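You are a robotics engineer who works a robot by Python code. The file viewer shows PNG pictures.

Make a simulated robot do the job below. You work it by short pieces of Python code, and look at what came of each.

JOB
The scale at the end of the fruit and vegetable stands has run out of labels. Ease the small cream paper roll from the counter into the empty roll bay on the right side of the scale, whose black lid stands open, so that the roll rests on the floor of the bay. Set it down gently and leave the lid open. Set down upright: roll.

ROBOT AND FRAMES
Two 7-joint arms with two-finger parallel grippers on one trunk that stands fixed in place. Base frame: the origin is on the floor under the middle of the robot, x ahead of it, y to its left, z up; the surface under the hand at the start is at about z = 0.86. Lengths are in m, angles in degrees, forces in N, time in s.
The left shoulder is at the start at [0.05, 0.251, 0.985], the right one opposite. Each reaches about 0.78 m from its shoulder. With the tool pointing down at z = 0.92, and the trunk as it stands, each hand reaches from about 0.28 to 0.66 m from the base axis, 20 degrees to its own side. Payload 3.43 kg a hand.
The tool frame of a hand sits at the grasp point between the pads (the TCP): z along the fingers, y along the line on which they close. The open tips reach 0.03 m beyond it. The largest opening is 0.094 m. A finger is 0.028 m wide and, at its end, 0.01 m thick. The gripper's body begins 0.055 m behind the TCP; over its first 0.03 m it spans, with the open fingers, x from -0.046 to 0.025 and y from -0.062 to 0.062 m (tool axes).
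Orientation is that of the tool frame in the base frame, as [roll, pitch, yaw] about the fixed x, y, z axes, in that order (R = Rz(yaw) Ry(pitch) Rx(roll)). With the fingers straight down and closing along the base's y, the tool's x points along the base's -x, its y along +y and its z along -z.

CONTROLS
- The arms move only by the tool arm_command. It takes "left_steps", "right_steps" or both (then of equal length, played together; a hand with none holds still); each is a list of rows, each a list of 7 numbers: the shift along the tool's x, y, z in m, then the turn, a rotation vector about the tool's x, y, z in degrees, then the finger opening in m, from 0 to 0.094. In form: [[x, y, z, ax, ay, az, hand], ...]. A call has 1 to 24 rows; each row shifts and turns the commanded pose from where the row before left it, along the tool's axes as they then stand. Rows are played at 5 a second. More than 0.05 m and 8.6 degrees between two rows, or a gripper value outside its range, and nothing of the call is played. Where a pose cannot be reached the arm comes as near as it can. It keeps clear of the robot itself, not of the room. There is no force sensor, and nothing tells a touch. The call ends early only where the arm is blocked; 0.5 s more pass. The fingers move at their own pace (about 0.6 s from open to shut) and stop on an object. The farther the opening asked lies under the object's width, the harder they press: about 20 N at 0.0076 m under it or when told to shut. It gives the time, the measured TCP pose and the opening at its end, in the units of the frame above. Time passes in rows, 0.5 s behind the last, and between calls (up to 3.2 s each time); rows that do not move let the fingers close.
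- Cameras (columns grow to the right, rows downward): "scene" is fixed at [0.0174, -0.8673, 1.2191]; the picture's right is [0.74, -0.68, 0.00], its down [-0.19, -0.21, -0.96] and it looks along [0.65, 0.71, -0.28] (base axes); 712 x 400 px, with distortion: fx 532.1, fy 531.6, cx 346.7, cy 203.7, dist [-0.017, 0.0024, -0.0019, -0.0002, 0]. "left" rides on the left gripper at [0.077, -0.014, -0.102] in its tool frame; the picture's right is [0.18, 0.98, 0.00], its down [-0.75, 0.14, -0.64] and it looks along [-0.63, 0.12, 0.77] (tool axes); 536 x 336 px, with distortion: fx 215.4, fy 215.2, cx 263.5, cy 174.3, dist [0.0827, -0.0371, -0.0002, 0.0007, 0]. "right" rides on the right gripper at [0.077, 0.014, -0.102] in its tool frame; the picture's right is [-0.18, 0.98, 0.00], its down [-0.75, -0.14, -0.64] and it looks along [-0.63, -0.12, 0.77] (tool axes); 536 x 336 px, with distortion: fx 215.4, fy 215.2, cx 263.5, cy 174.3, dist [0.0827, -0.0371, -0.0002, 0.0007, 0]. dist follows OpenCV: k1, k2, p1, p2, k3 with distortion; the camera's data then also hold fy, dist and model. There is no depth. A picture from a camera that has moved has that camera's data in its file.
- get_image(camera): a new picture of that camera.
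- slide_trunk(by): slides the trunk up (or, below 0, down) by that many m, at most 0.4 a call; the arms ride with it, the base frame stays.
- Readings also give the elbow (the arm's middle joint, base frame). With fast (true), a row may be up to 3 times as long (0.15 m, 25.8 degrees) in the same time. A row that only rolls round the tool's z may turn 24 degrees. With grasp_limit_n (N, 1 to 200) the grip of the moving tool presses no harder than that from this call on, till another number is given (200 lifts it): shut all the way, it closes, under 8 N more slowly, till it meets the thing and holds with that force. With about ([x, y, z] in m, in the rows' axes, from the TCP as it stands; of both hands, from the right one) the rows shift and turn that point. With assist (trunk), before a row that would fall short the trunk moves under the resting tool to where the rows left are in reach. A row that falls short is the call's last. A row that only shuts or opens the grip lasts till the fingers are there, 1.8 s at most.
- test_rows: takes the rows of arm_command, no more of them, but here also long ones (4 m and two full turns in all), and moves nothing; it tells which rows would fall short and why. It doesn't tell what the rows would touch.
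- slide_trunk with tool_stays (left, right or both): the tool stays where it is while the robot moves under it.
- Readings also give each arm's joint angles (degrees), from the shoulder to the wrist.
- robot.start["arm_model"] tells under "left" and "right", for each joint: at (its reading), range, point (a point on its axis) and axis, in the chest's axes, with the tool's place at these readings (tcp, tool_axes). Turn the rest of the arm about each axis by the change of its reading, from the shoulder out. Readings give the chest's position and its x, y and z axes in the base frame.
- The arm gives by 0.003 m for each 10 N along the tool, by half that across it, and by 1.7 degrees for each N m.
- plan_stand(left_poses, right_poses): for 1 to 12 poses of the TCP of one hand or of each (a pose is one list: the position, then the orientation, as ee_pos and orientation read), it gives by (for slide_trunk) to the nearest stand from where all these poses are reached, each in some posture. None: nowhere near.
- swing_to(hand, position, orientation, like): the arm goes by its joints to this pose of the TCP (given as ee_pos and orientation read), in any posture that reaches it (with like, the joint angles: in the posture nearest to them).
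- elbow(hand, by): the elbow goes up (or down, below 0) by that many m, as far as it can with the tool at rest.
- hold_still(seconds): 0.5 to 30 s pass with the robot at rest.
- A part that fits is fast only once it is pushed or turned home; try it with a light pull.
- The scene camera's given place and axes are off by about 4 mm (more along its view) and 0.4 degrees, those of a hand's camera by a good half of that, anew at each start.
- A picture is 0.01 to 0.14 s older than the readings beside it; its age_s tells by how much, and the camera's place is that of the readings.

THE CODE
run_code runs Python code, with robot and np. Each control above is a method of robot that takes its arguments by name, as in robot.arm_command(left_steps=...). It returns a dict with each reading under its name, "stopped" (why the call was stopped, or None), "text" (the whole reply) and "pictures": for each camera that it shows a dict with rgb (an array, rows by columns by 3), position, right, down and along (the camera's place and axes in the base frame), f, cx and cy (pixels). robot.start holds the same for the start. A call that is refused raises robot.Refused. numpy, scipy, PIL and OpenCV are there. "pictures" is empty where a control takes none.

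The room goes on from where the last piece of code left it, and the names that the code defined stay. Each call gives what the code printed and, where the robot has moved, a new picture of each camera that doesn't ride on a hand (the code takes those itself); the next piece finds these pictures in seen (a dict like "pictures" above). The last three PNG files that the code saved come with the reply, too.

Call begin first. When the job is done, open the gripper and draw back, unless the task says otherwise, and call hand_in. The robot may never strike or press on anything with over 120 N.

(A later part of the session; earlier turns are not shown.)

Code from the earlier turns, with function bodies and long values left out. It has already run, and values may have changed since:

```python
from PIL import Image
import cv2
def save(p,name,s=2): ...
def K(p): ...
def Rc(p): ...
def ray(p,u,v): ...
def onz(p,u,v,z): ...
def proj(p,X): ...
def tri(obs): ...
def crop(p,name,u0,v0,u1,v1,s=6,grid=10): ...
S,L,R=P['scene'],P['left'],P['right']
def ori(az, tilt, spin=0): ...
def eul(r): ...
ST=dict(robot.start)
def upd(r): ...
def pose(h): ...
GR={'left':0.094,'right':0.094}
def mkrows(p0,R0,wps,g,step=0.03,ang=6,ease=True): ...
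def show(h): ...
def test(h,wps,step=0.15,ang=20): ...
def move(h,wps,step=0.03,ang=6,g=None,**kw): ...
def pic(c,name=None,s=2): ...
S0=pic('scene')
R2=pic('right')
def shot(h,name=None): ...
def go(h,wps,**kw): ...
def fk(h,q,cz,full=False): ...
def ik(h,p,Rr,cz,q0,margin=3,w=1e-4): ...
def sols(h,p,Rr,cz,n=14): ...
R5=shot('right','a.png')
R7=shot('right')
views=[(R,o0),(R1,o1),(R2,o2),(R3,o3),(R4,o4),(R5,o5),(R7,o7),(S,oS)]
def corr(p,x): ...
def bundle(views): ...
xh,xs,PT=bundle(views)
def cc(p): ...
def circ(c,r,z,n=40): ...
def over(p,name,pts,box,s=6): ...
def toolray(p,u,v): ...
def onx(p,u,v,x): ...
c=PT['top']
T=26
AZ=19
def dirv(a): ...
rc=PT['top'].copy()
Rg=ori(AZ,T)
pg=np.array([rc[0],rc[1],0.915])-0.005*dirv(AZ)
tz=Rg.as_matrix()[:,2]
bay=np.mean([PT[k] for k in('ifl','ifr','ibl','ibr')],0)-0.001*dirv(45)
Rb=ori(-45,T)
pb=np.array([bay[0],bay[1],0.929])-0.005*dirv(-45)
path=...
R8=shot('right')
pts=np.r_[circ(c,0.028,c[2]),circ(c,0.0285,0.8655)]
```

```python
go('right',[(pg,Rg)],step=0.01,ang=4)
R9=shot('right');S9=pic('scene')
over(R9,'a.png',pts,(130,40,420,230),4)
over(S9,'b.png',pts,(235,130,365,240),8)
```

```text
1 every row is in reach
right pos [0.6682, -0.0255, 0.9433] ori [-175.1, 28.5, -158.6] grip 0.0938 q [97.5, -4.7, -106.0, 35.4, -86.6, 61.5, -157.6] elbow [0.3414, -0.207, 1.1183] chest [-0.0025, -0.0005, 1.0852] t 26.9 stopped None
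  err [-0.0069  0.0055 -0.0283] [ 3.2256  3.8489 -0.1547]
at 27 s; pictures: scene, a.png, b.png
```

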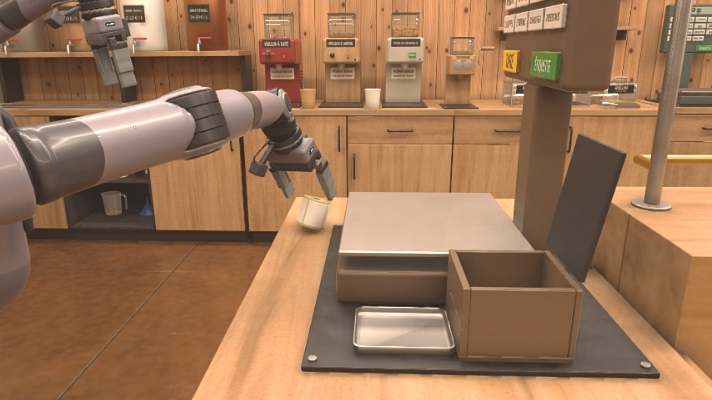

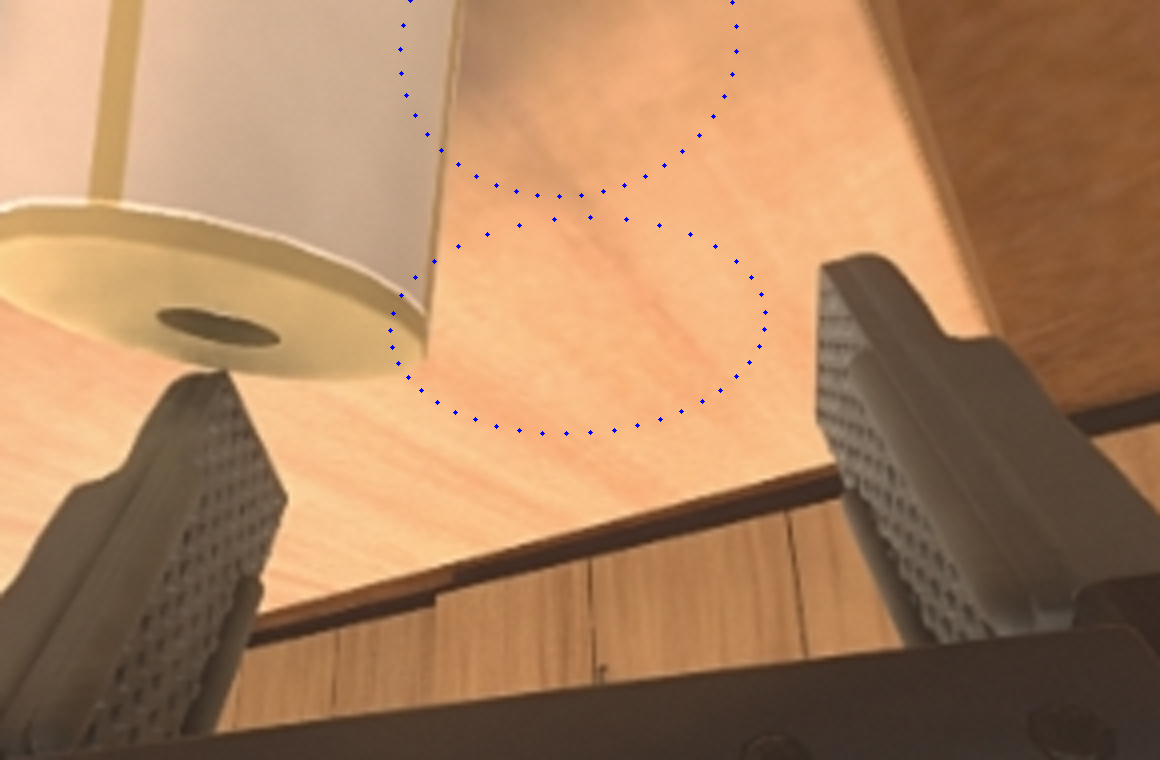

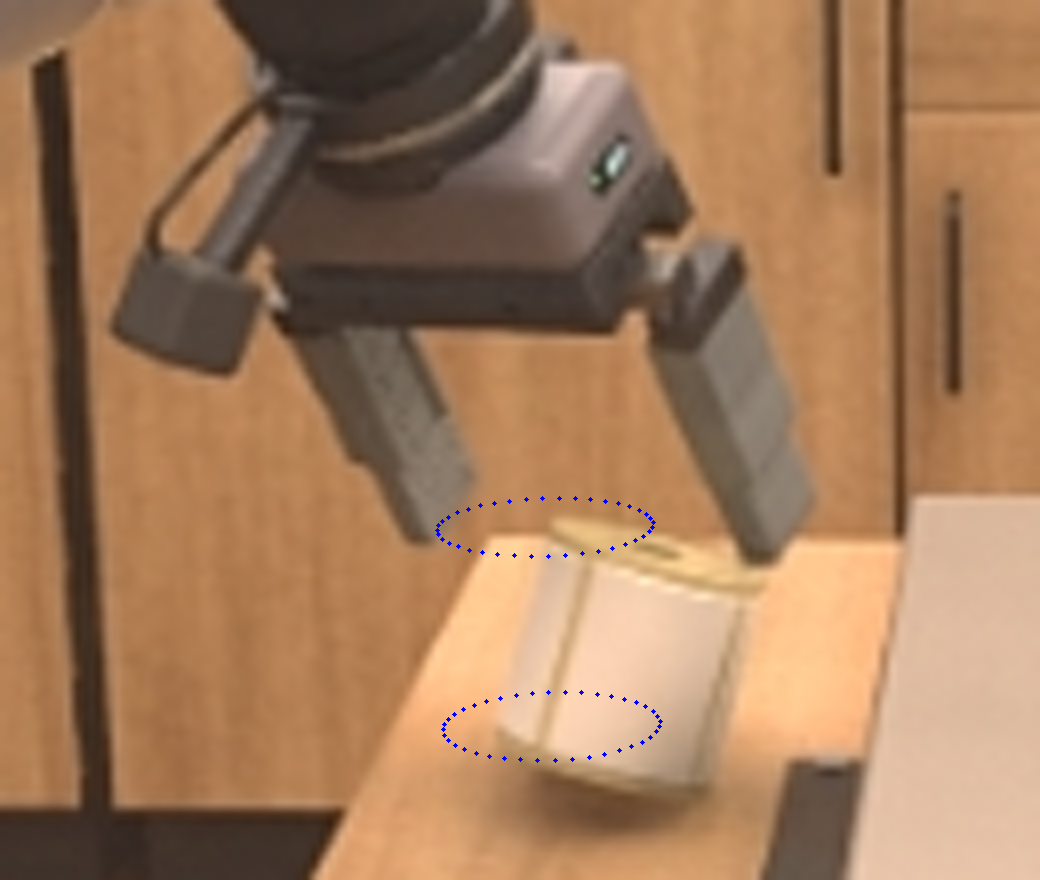

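```python
print(ST['text'])
r=upd(robot.arm_command(right_steps=[[0,0,-0.008,0,0,0,0.094]]*4+[[0,0,-0.004,0,0,0,0.094]]*4+[[0,0,-0.012,0,0,0,0.094]]*3))
show('right')
R10=shot('right','a.png');S10=pic('scene')
over(S10,'b.png',pts,(235,130,365,240),8)
```

```text
time_s: 26.9
left_ee_pos: [0.4174, 0.2702, 1.1707]
left_orientation: [-179.8, 10.1, 179.9]
left_grip_width: 0.094
left_joint angles: [134.5, 47.8, -97.9, 92.9, -65.6, 106.4, -133.1]
left_elbow: [0.2036, 0.4595, 1.232]
right_ee_pos: [0.6682, -0.0255, 0.9433]
right_orientation: [-175.1, 28.5, -158.6]
right_grip_width: 0.0938
right_joint angles: [97.5, -4.7, -106.0, 35.4, -86.6, 61.5, -157.6]
right_elbow: [0.3414, -0.207, 1.1183]
right joints allow a turn about the tool's z of: [330.0, -10.0]
trunk travel left (down, up): [-0.3, 0.132]
chest position: [-0.0025, -0.0005, 1.0852]
chest axes: [[1.0, 0.0, 0.0033], [0.0, 1.0, -0.0001], [-0.0033, 0.0001, 1.0]]
right pos [0.6253, -0.0331, 0.9914] ori [179.9, 26.0, -161.2] grip 0.0938 q [105.3, 5.5, -103.2, 54.9, -83.9, 66.8, -148.7] elbow [0.3376, -0.2579, 1.1623] chest [0.0012, -0.0006, 1.0853] t 29.7 stopped None
at 30 s; pictures: scene, a.png, b.png
```

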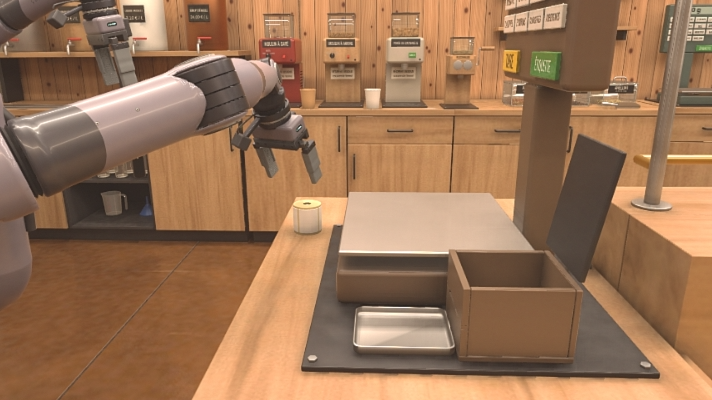

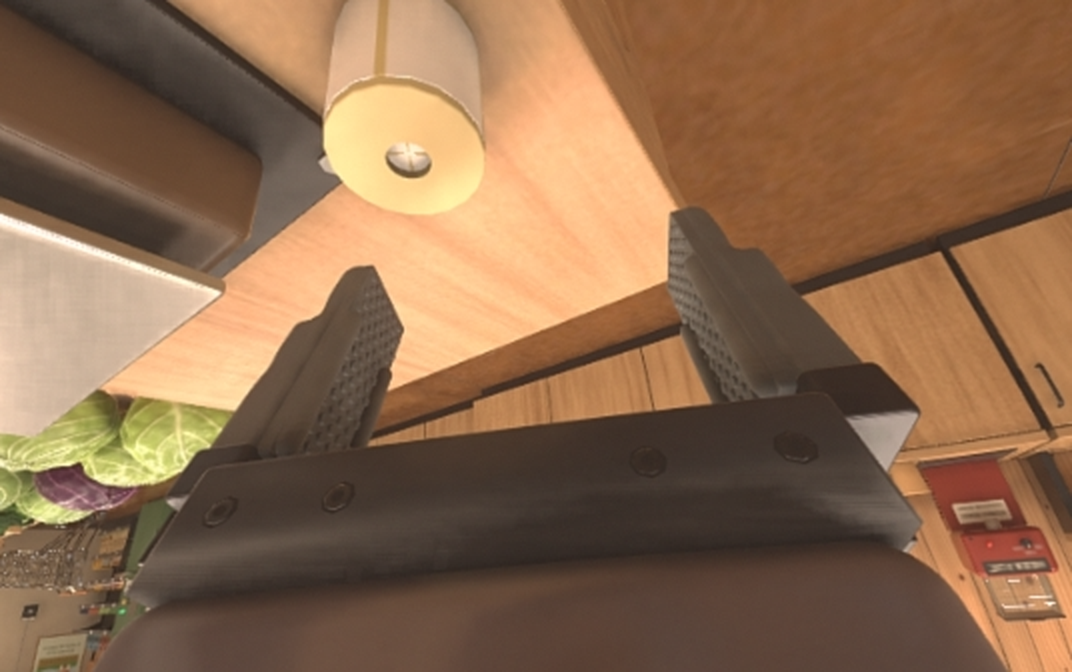

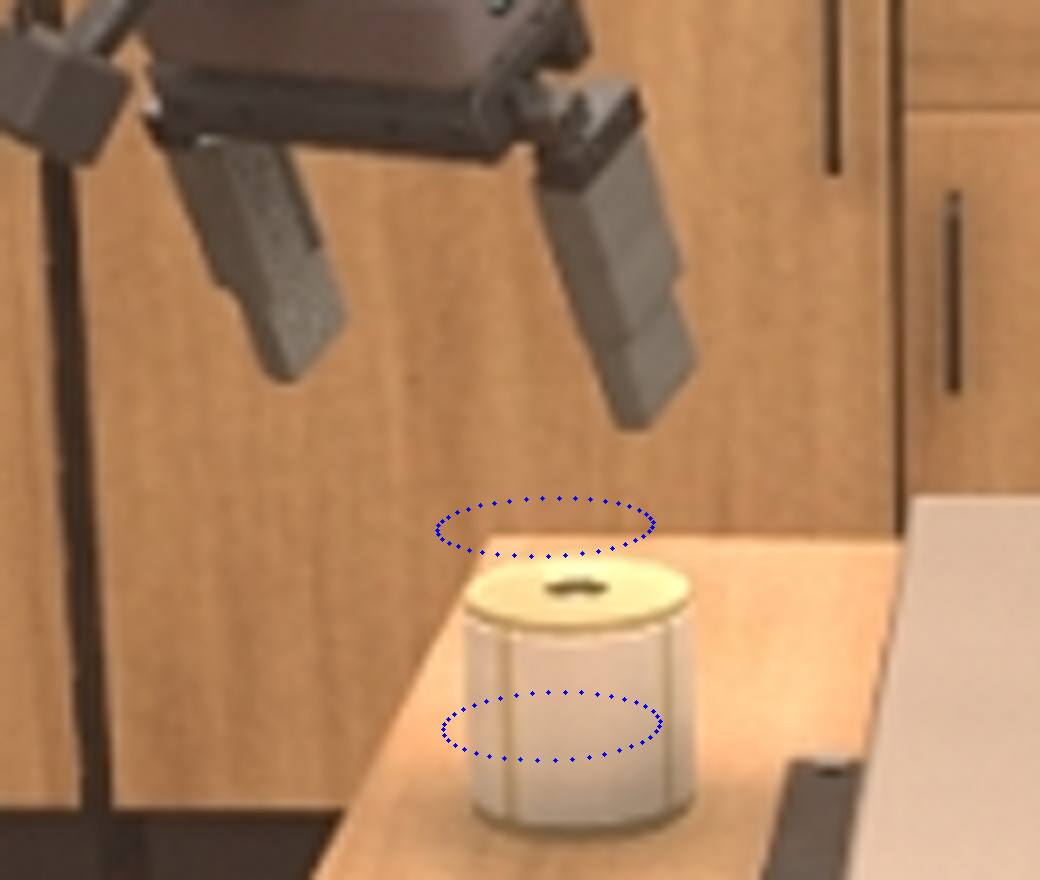

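```python
print(tri([(cc(R10),203.7,78.8),(cc(S10),306.5,202.9)]),onz(cc(R10),203.7,78.8,0.920))
upd(robot.hold_still(seconds=2))
R11=shot('right')
c=onz(cc(R10),203.7,78.8,0.920)
def rollpts(c,zb=0.8655): return np.r_[circ(c,0.028,zb+0.0545),circ(c,0.0285,zb)]
over(R11,'a.png',rollpts(c),(140,0,280,120),7)
over(pic('scene'),'b.png',rollpts(c),(275,185,345,245),10)
```

```text
(array([ 0.635 , -0.0687,  0.9201]), [array([-0.3,  1.3]), array([-0.3,  0.3])]) [ 0.634  -0.0684  0.92  ]
at 32 s; pictures: scene, a.png, b.png
```

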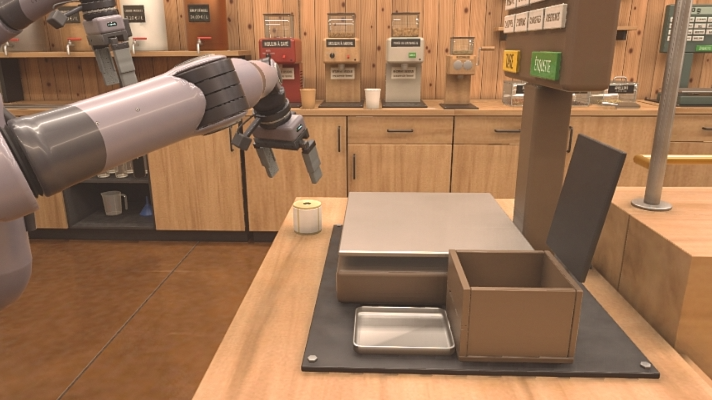

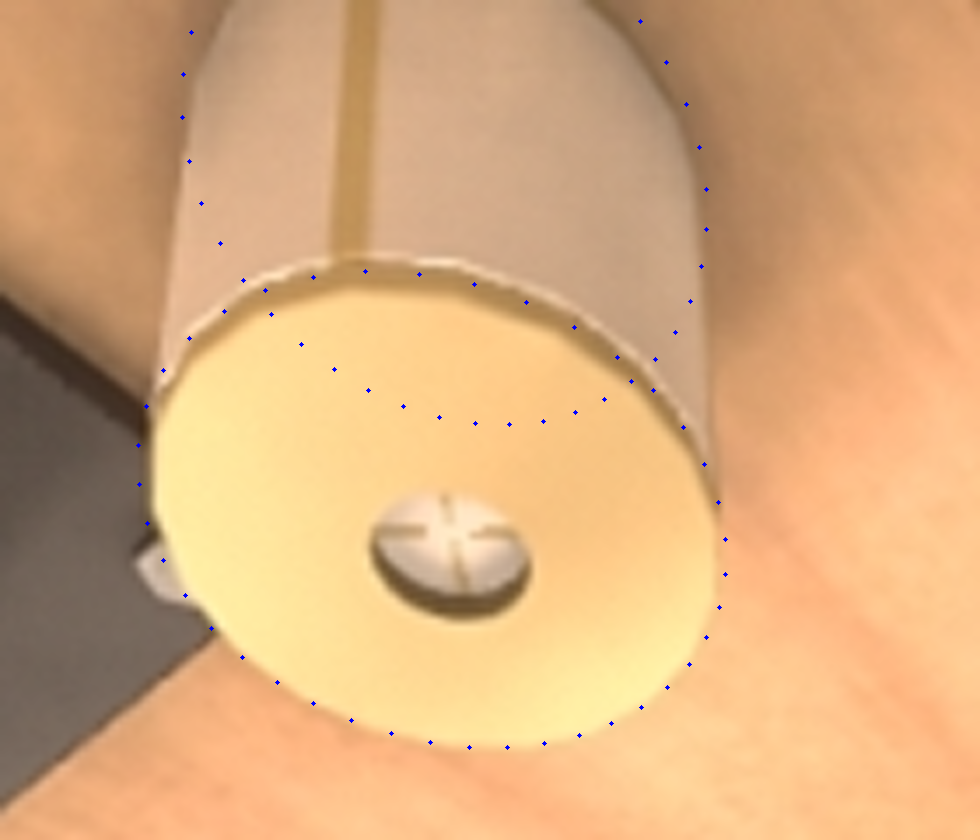

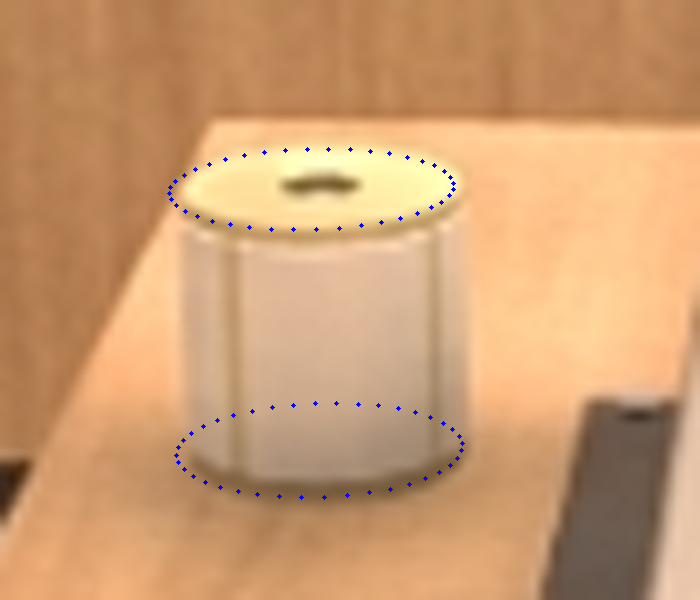

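```python
pc,e=tri([(cc(R10),111,145.3),(cc(S10),349.3,192)]);print('platform corner',pc,e)
def uw(p): d=np.array(p)-bay;return np.array([d@dirv(45),d@dirv(-45),p[2]])
c=np.array([0.6347,-0.0686,0.92]);print(uw(pc),uw(c))
T=20;AZ=17
Rg=ori(AZ,T);tz=Rg.as_matrix()[:,2]
pg=np.array([c[0],c[1],0.9135])-0.001*dirv(AZ+90)-0.004*dirv(AZ)
Rb=ori(-45,T); pb=np.array([bay[0],bay[1],0.9275])-0.004*dirv(-45)
cz=ST['chest position'][2]
print(ik('right',pg,Rg,cz,np.array(ST['right_joint angles']),margin=.5))
print(ik('right',pb+[0,0,0.09],Rb,cz,np.array([105,55,-119,56,-86,68,-135.]),margin=.5))
print(ik('right',pb,Rb,cz,np.array([105,55,-119,56,-86,68,-135.]),margin=.5))
path=[(pg-0.085*tz,Rg),(pg,Rg),(pg+[-0.003,0,0.04],Rg),([0.56,-0.10,1.05],ori(10,T)),([0.50,-0.33,1.06],ori(-20,T)),([0.50,-0.505,1.06],Rb),(pb+[0,0,0.10],Rb),(pb,Rb)]
test('right',path)
go('right',path[:1],step=0.015,ang=4)
R12=shot('right')
over(R12,'a.png',rollpts(c),(150,10,400,230),4)
```

```text
platform corner [ 0.6833 -0.1416  0.9474] [array([-0.1,  1.3]), array([-0.2,  0.5])]
[ 0.389  -0.2104  0.9474] [ 0.4062 -0.2964  0.92  ]
(array([  97.9917,    7.5735, -106.0257,   52.6755,  -84.0455,   65.3115,
       -151.3269]), np.float64(7.571700480283672e-09))
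(array([ 117.474 ,   53.93  , -117.9112,   53.8839,  -87.6281,   80.2863,
       -137.7024]), np.float64(1.7951249614435532e-08))
(array([ 108.6679,   56.9065, -119.5625,   59.1253,  -88.8352,   69.4959,
       -132.8466]), np.float64(1.4425602494745989e-08))
10 every row is in reach
1 every row is in reach
right pos [0.6042, -0.0797, 0.9937] ori [179.6, 20.1, -162.8] grip 0.0938 q [108.1, 12.5, -105.1, 61.7, -79.3, 71.5, -148.9] elbow [0.3291, -0.2976, 1.1696] chest [0.0002, -0.0002, 1.0835] t 32.8 stopped None
  err [-0.0008  0.0005 -0.0003] [-0.3886 -0.0149 -0.3371]
at 33 s; pictures: scene, a.png
```

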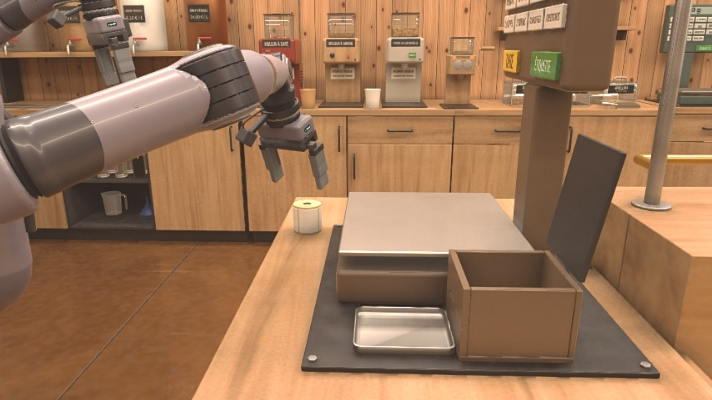

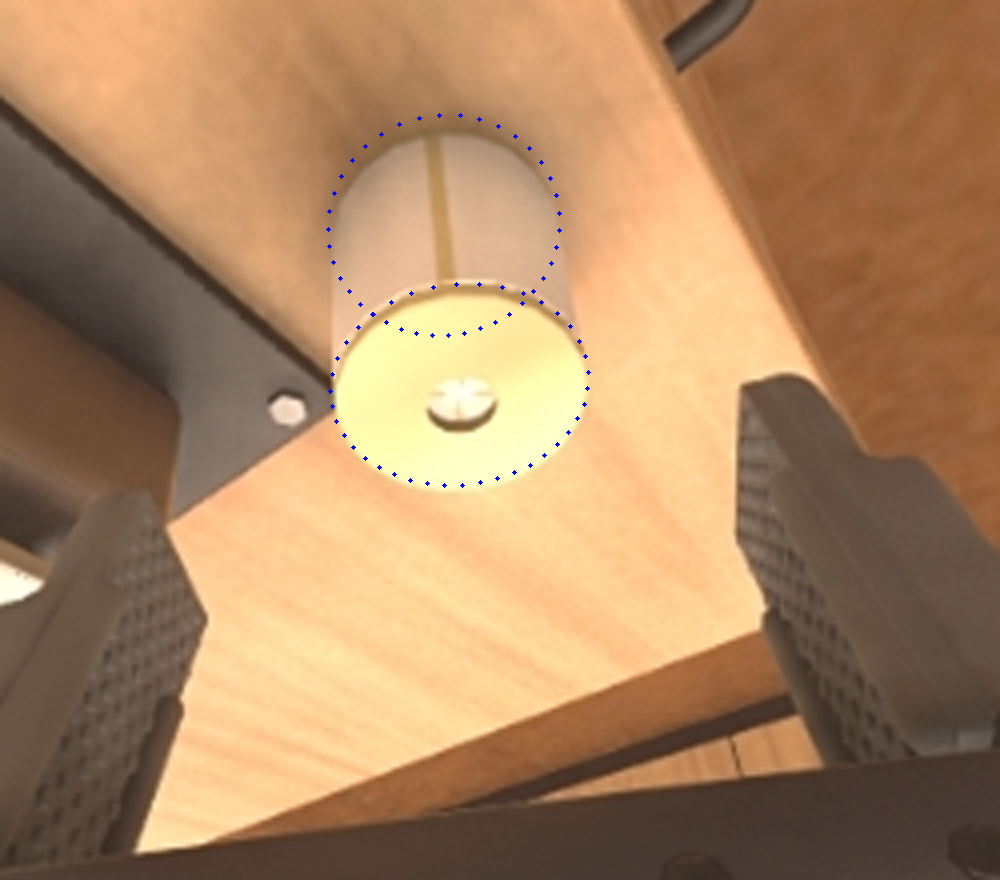

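```python
go('right',[(pg-0.048*tz,Rg)],step=0.01,ang=4)
upd(robot.hold_still(seconds=1))
R13=shot('right')
over(R13,'a.png',rollpts(c),(150,10,400,230),4)
```

```text
1 every row is in reach
right pos [0.6165, -0.0751, 0.9583] ori [-179.5, 19.8, -162.9] grip 0.0938 q [104.3, 10.1, -106.4, 58.2, -81.1, 69.0, -149.4] elbow [0.3358, -0.282, 1.1501] chest [0.0001, -0.0002, 1.0835] t 34.1 stopped None
  err [-0.001  -0.0004  0.0003] [ 0.5081 -0.0534  0.0702]
at 35 s; pictures: scene, a.png
```

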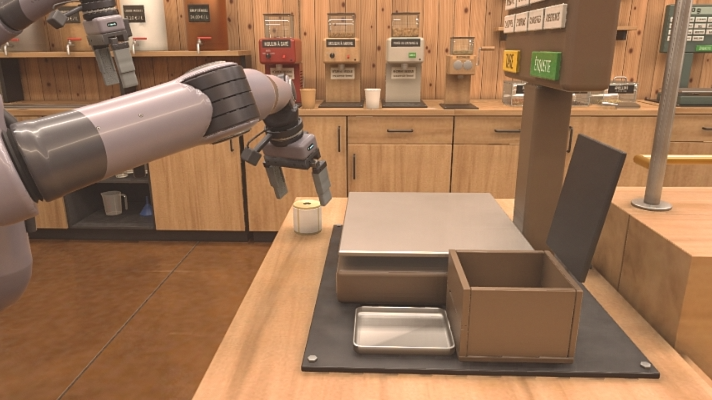

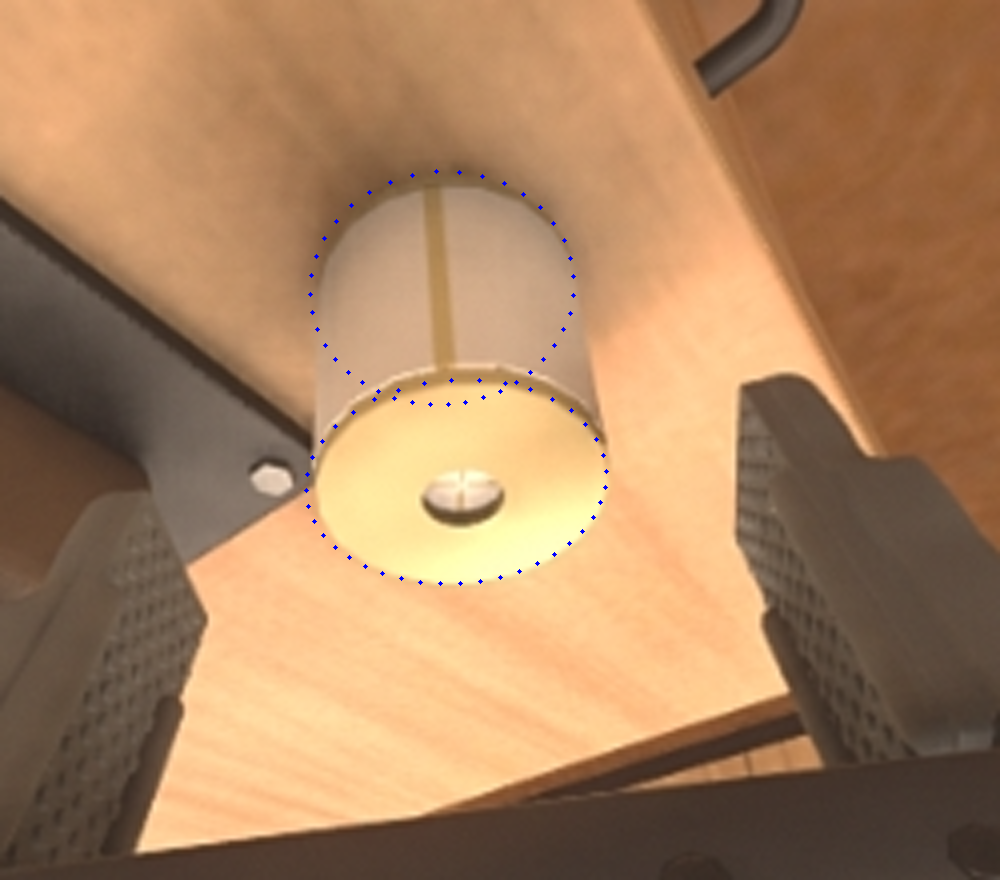

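```python
go('right',[(pg-0.027*tz,Rg)],step=0.007,ang=4)
Rx=shot('right');over(Rx,'b.png',rollpts(c),(150,10,400,230),3)
if np.linalg.norm(pose('right')[0]-(pg-0.027*tz))<0.003:
    go('right',[(pg,Rg)],step=0.007,ang=4)
R14=shot('right')
over(R14,'a.png',rollpts(c),(150,10,400,230),4)
over(pic('scene'),'c.png',rollpts(c),(235,140,365,250),8)
```

```text
1 every row is in reach
right pos [0.6225, -0.0742, 0.9394] ori [-179.8, 20.3, -163.0] grip 0.0938 q [102.0, 9.5, -106.9, 56.9, -82.2, 66.7, -149.6] elbow [0.3422, -0.2818, 1.1397] chest [0.0002, -0.0002, 1.0835] t 36.0 stopped None
  err [-0.0002  0.0008 -0.0005] [0.0918 0.3418 0.0689]
1 every row is in reach
right pos [0.6295, -0.0703, 0.9107] ori [179.8, 19.9, -163.1] grip 0.0938 q [98.5, 7.3, -107.1, 52.3, -82.6, 64.9, -151.7] elbow [0.3466, -0.271, 1.1231] chest [0.0003, -0.0001, 1.0835] t 37.2 stopped None
  err [ 0.0017 -0.0004  0.0028] [-0.1507 -0.1505  0.0318]
at 37 s; pictures: scene, b.png, a.png, c.png
```

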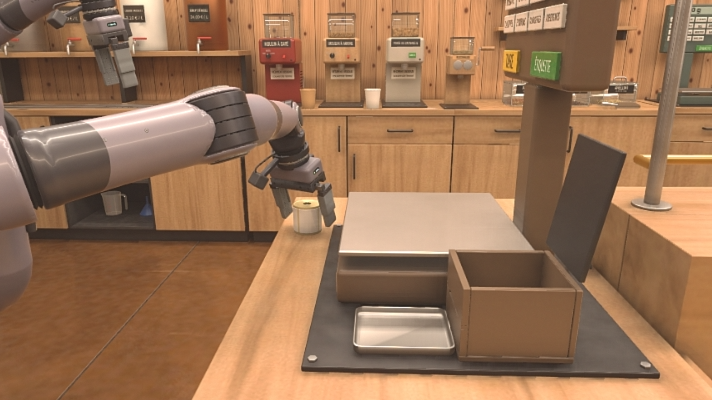

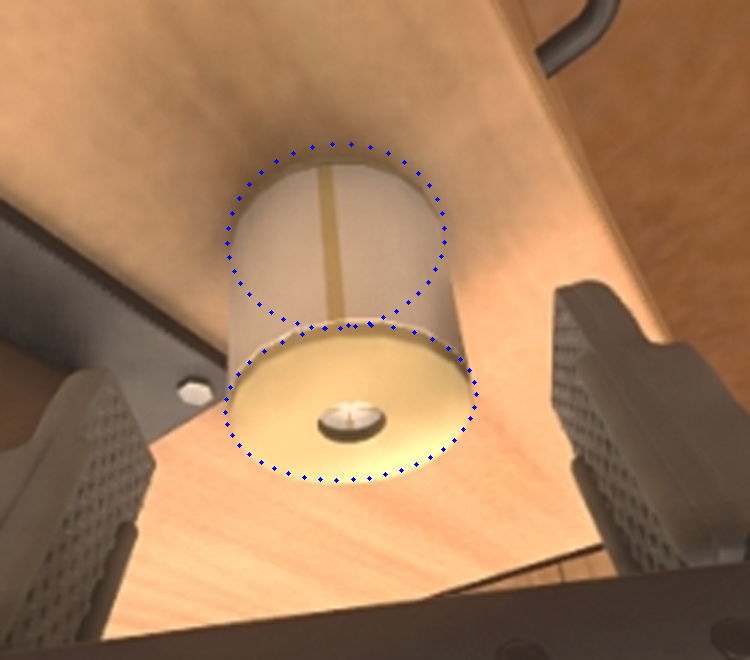

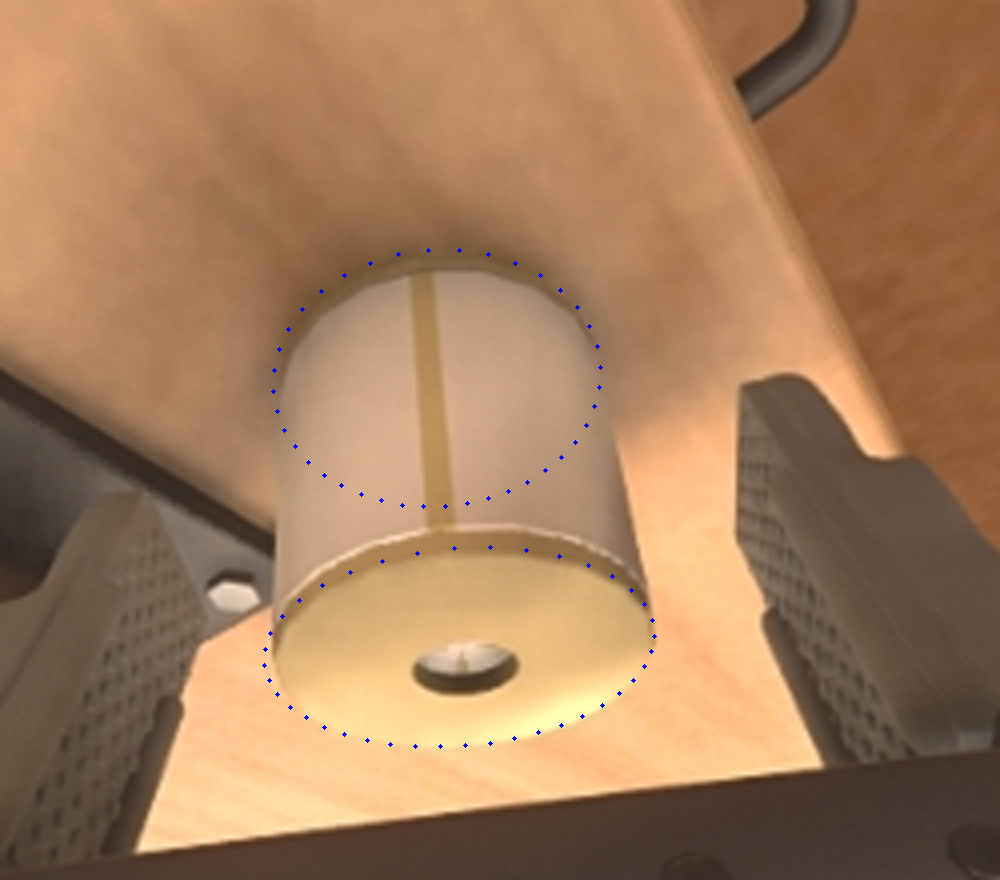

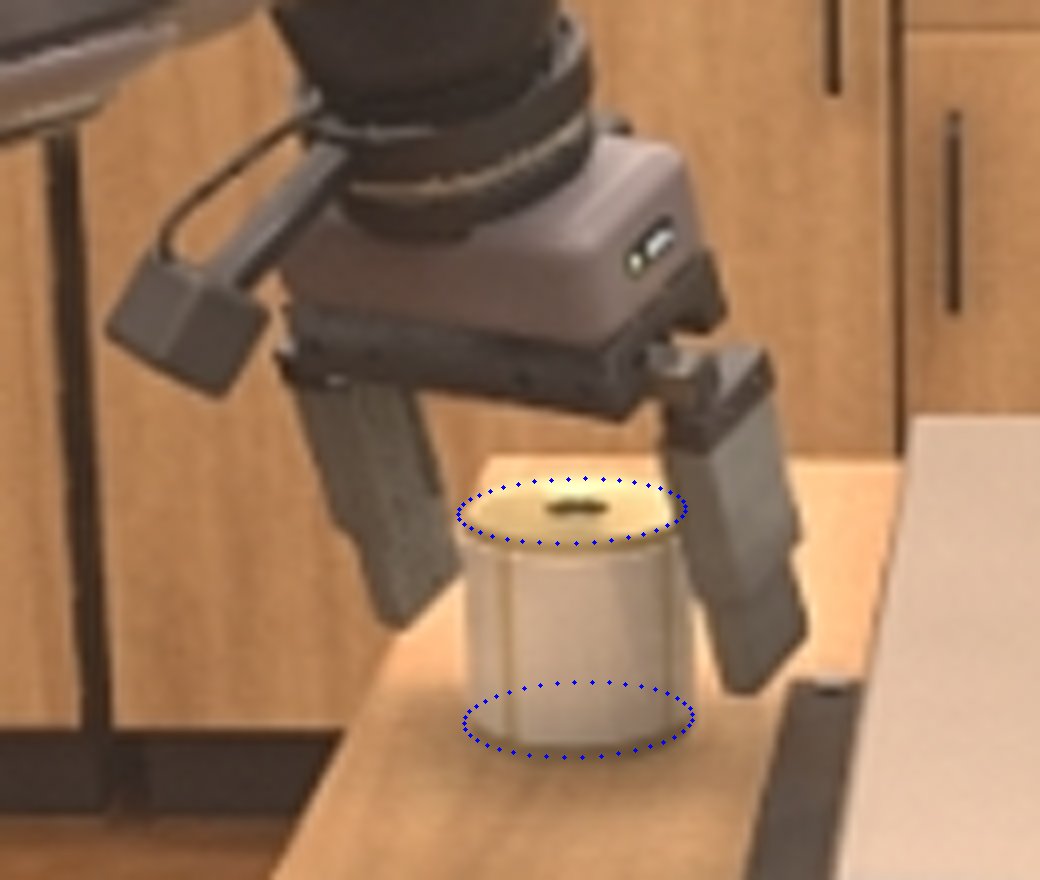

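```python
upd(robot.hold_still(seconds=0.5));show('right')
move('right',[(pg,Rg)],step=0.003)
r=upd(robot.arm_command(right_steps=[[0,0,0,0,0,0,0.07],[0,0,0,0,0,0,0.07]],grasp_limit_n=12))
GR['right']=0.0
r=upd(robot.arm_command(right_steps=[[0,0,0,0,0,0,0.0]]*4,grasp_limit_n=12));show('right')
G0=shot('right');pG,RG=pose('right')
over(G0,'a.png',rollpts(c),(150,10,400,230),4)
```

```text
right pos [0.6292, -0.0699, 0.9111] ori [179.8, 20.0, -163.0] grip 0.0938 q [98.6, 7.3, -107.1, 52.4, -82.6, 64.9, -151.6] elbow [0.343, -0.2699, 1.1211] chest [0.0002, -0.0001, 1.0835] t 37.7 stopped None
right pos [0.6335, -0.0708, 0.9136] ori [179.7, 20.0, -163.1] grip 0.0938 q [98.6, 7.0, -106.9, 51.4, -82.3, 65.2, -152.3] elbow [0.3444, -0.2696, 1.1235] chest [0.0002, -0.0001, 1.0835] t 38.4 stopped None
  err [-0.0023  0.0001 -0.0001] [-0.2697 -0.0822 -0.0026]
right pos [0.632, -0.0715, 0.915] ori [179.7, 19.9, -163.2] grip 0.0564 q [98.6, 7.1, -106.8, 51.5, -82.3, 65.2, -152.3] elbow [0.3467, -0.2705, 1.1204] chest [0.0002, -0.0001, 1.0835] t 41.8 stopped None
at 42 s; pictures: scene, a.png
```

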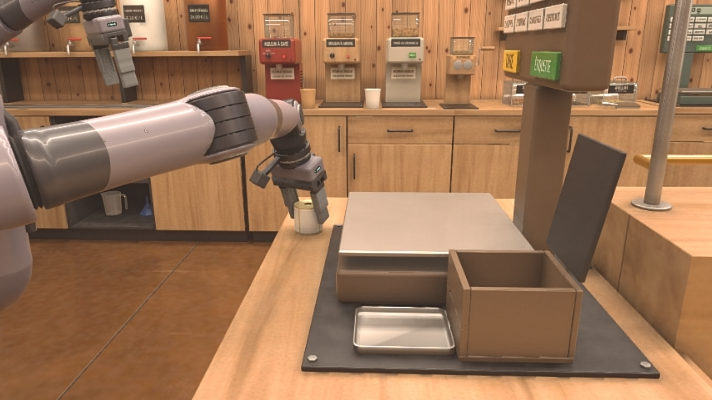

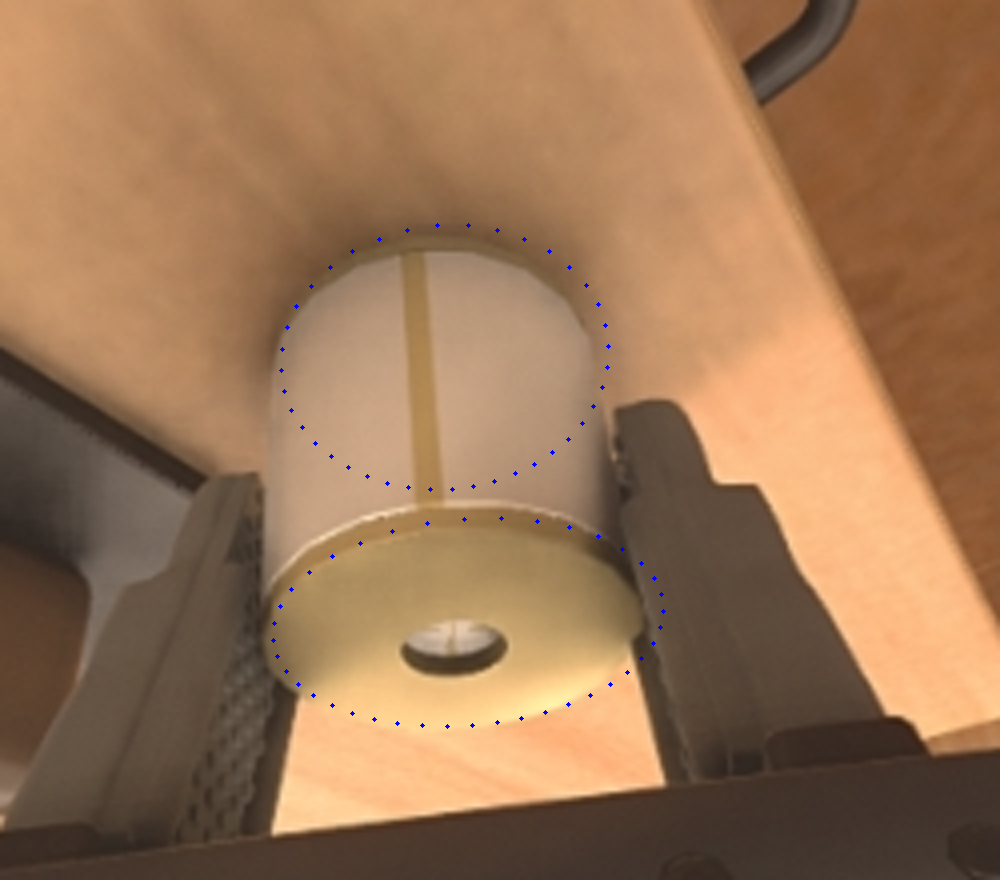

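```python
move('right',[(pG+[0,0,0.012],Rg)],step=0.004)
move('right',[(pG+[-0.005,0,0.05],Rg)],step=0.01)
G1=shot('right')
crop(G0,'a.png',190,50,350,210,5);crop(G1,'b.png',190,50,350,210,5)
```

```text
right pos [0.6323, -0.0709, 0.9259] ori [-179.6, 19.9, -162.9] grip 0.0564 q [99.8, 6.7, -106.5, 50.9, -82.0, 66.9, -152.6] elbow [0.3443, -0.2699, 1.1284] chest [0.0002, -0.0, 1.0835] t 42.9 stopped None
  err [-0.0003 -0.0006  0.0011] [0.3888 0.0146 0.0365]
right pos [0.628, -0.0718, 0.9664] ori [179.6, 20.1, -162.7] grip 0.0564 q [103.4, 8.0, -104.5, 52.6, -80.5, 70.2, -153.1] elbow [0.3403, -0.2745, 1.1455] chest [0.0003, -0.0002, 1.0835] t 44.1 stopped None
  err [-0.001   0.0003 -0.0014] [-0.3885 -0.0152 -0.4371]
at 44 s; pictures: scene, a.png, b.png
```

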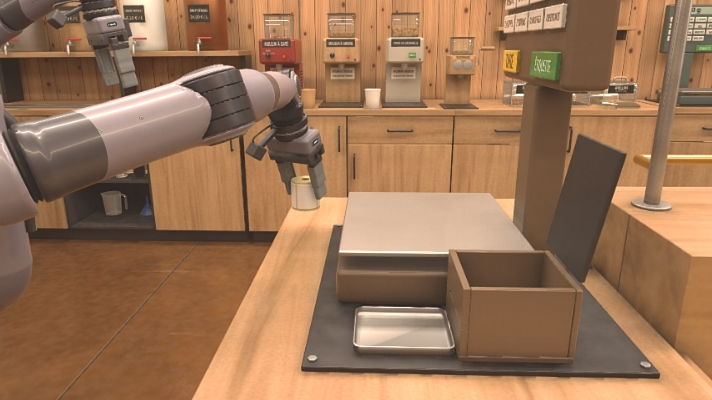

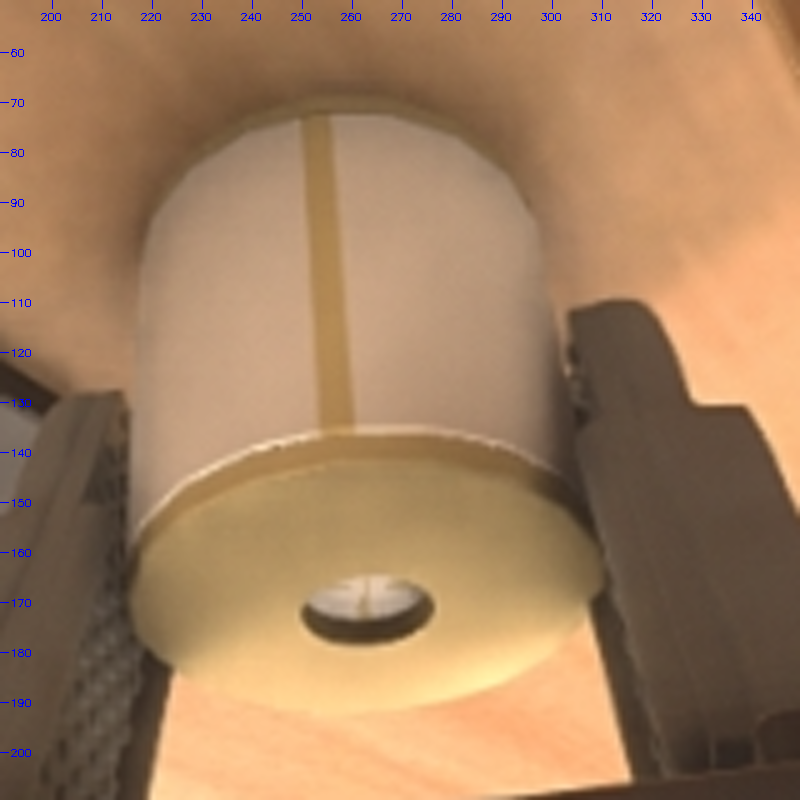

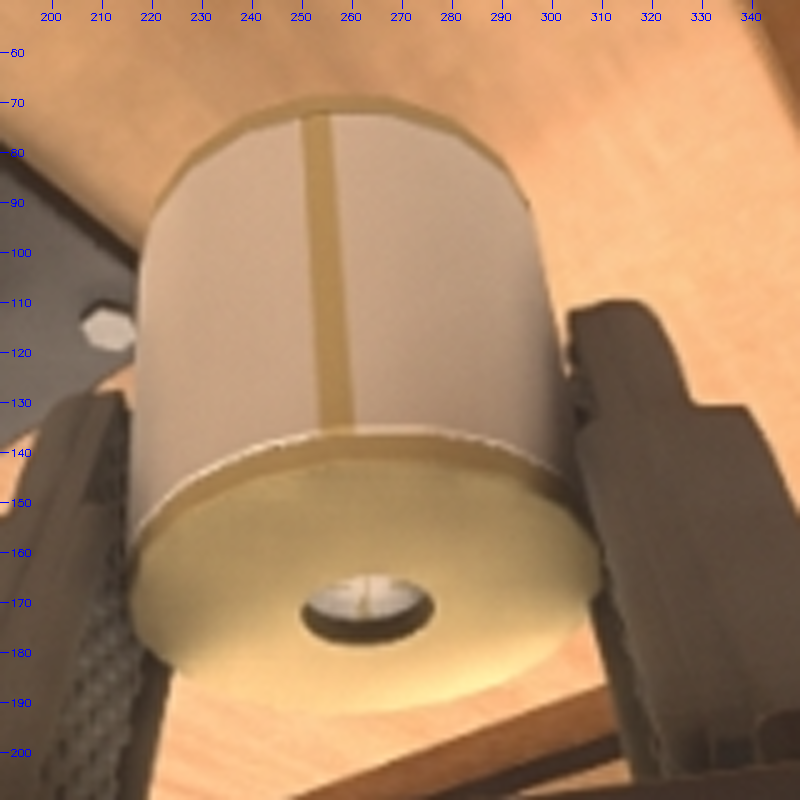

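```python
go('right',[([0.59,-0.085,1.05],ori(14,T)),([0.50,-0.33,1.06],ori(-20,T)),([0.50,-0.508,1.06],Rb)],step=0.02,ang=4)
G2=shot('right','a.png')
rim=np.array([PT[k] for k in('ifl','ifr','ibl','ibr','fl','fr','bl','br')])
over(G2,'b.png',rim,(170,10,370,210),5)
```

```text
5 every row is in reach
right pos [0.4969, -0.5076, 1.0629] ori [-180.0, 20.4, 135.1] grip 0.0564 q [128.6, 62.9, -115.6, 78.9, -92.7, 91.5, -123.4] elbow [0.1761, -0.5064, 1.1745] chest [-0.0006, 0.0005, 1.0851] t 50.7 stopped None
  err [ 0.0031 -0.0004 -0.0029] [ 0.2826  0.2831 -0.1   ]
at 51 s; pictures: scene, a.png, b.png
```

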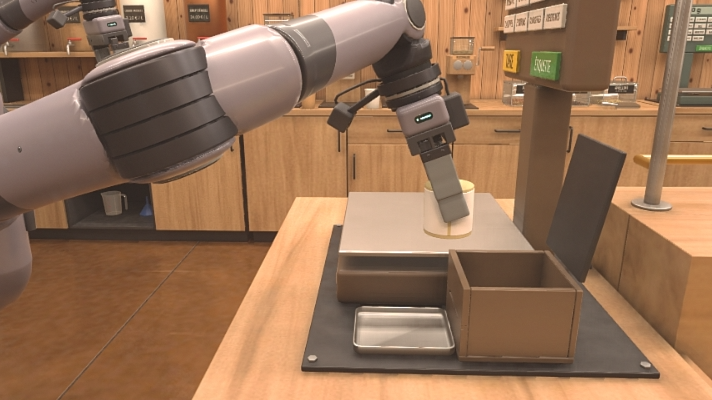

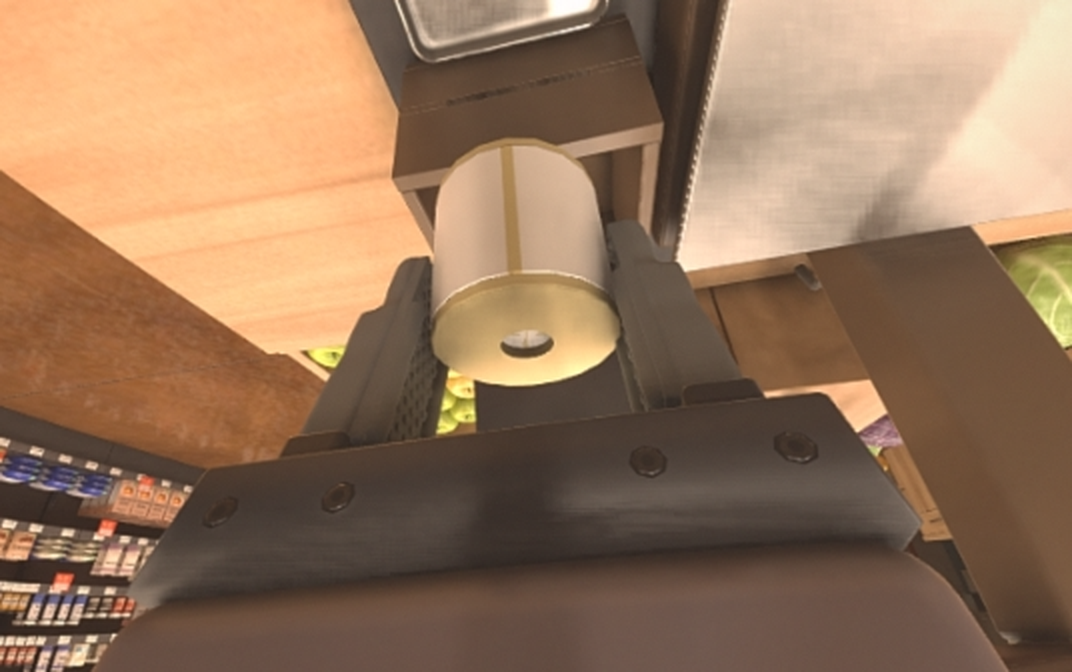

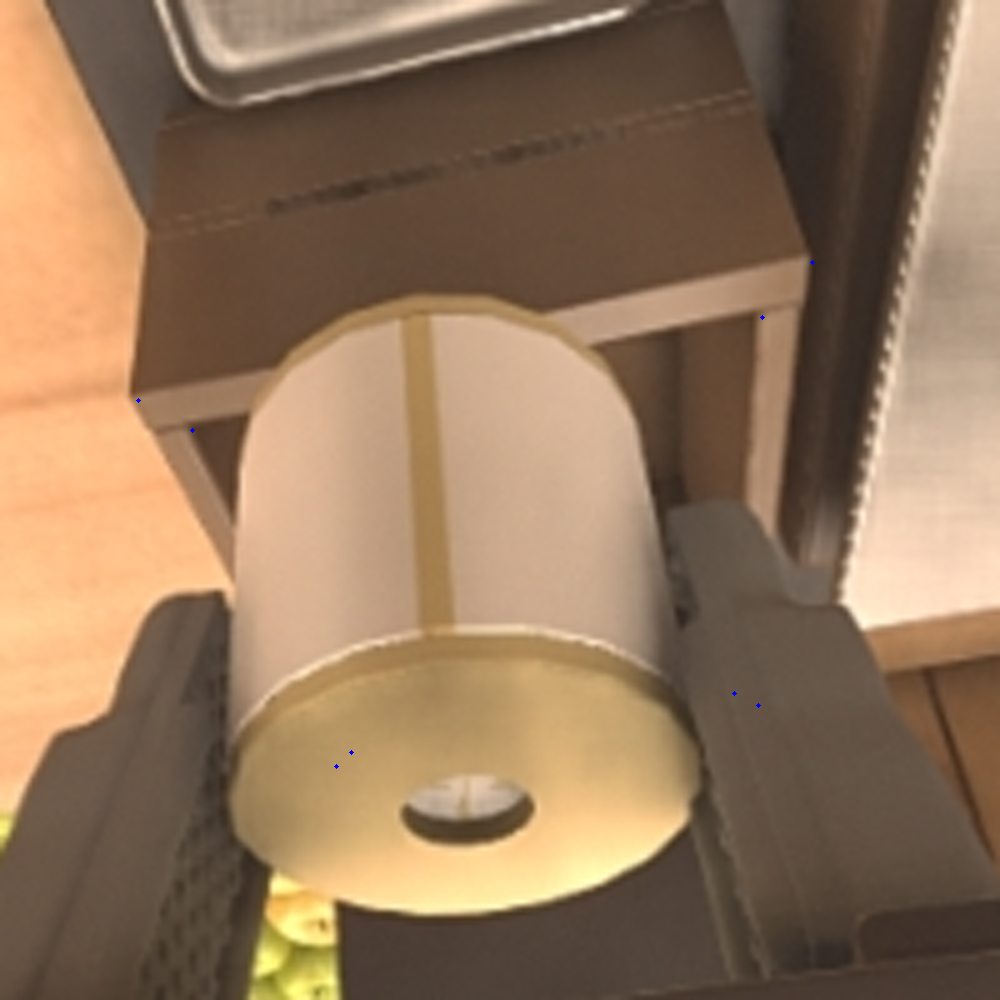

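```python
go('right',[(np.r_[pb[:2],1.03],Rb)],step=0.012,ang=4)
upd(robot.hold_still(seconds=0.5));show('right');print(uw(pose('right')[0]))
G3=shot('right');S3=pic('scene')
over(G3,'b.png',rim,(120,0,420,220),4)
over(S3,'a.png',rim,(400,120,660,380),4)
```

```text
1 every row is in reach
right pos [0.5537, -0.5615, 1.028] ori [-179.8, 20.1, 134.9] grip 0.0564 q [118.1, 52.8, -117.4, 52.0, -87.6, 81.8, -138.6] elbow [0.2264, -0.4777, 1.1671] chest [-0.0004, -0.0004, 1.0856] t 52.8 stopped None
  err [ 0.0005 -0.0011  0.002 ] [ 0.2035 -0.0623  0.1686]
right pos [0.5538, -0.5614, 1.0278] ori [-179.8, 20.1, 135.0] grip 0.0564 q [118.1, 52.8, -117.4, 52.1, -87.6, 81.8, -138.6] elbow [0.2264, -0.4777, 1.1671] chest [-0.0003, -0.0004, 1.0856] t 53.3 stopped None
[ 0.0006 -0.0051  1.0278]
at 53 s; pictures: scene, b.png, a.png
```

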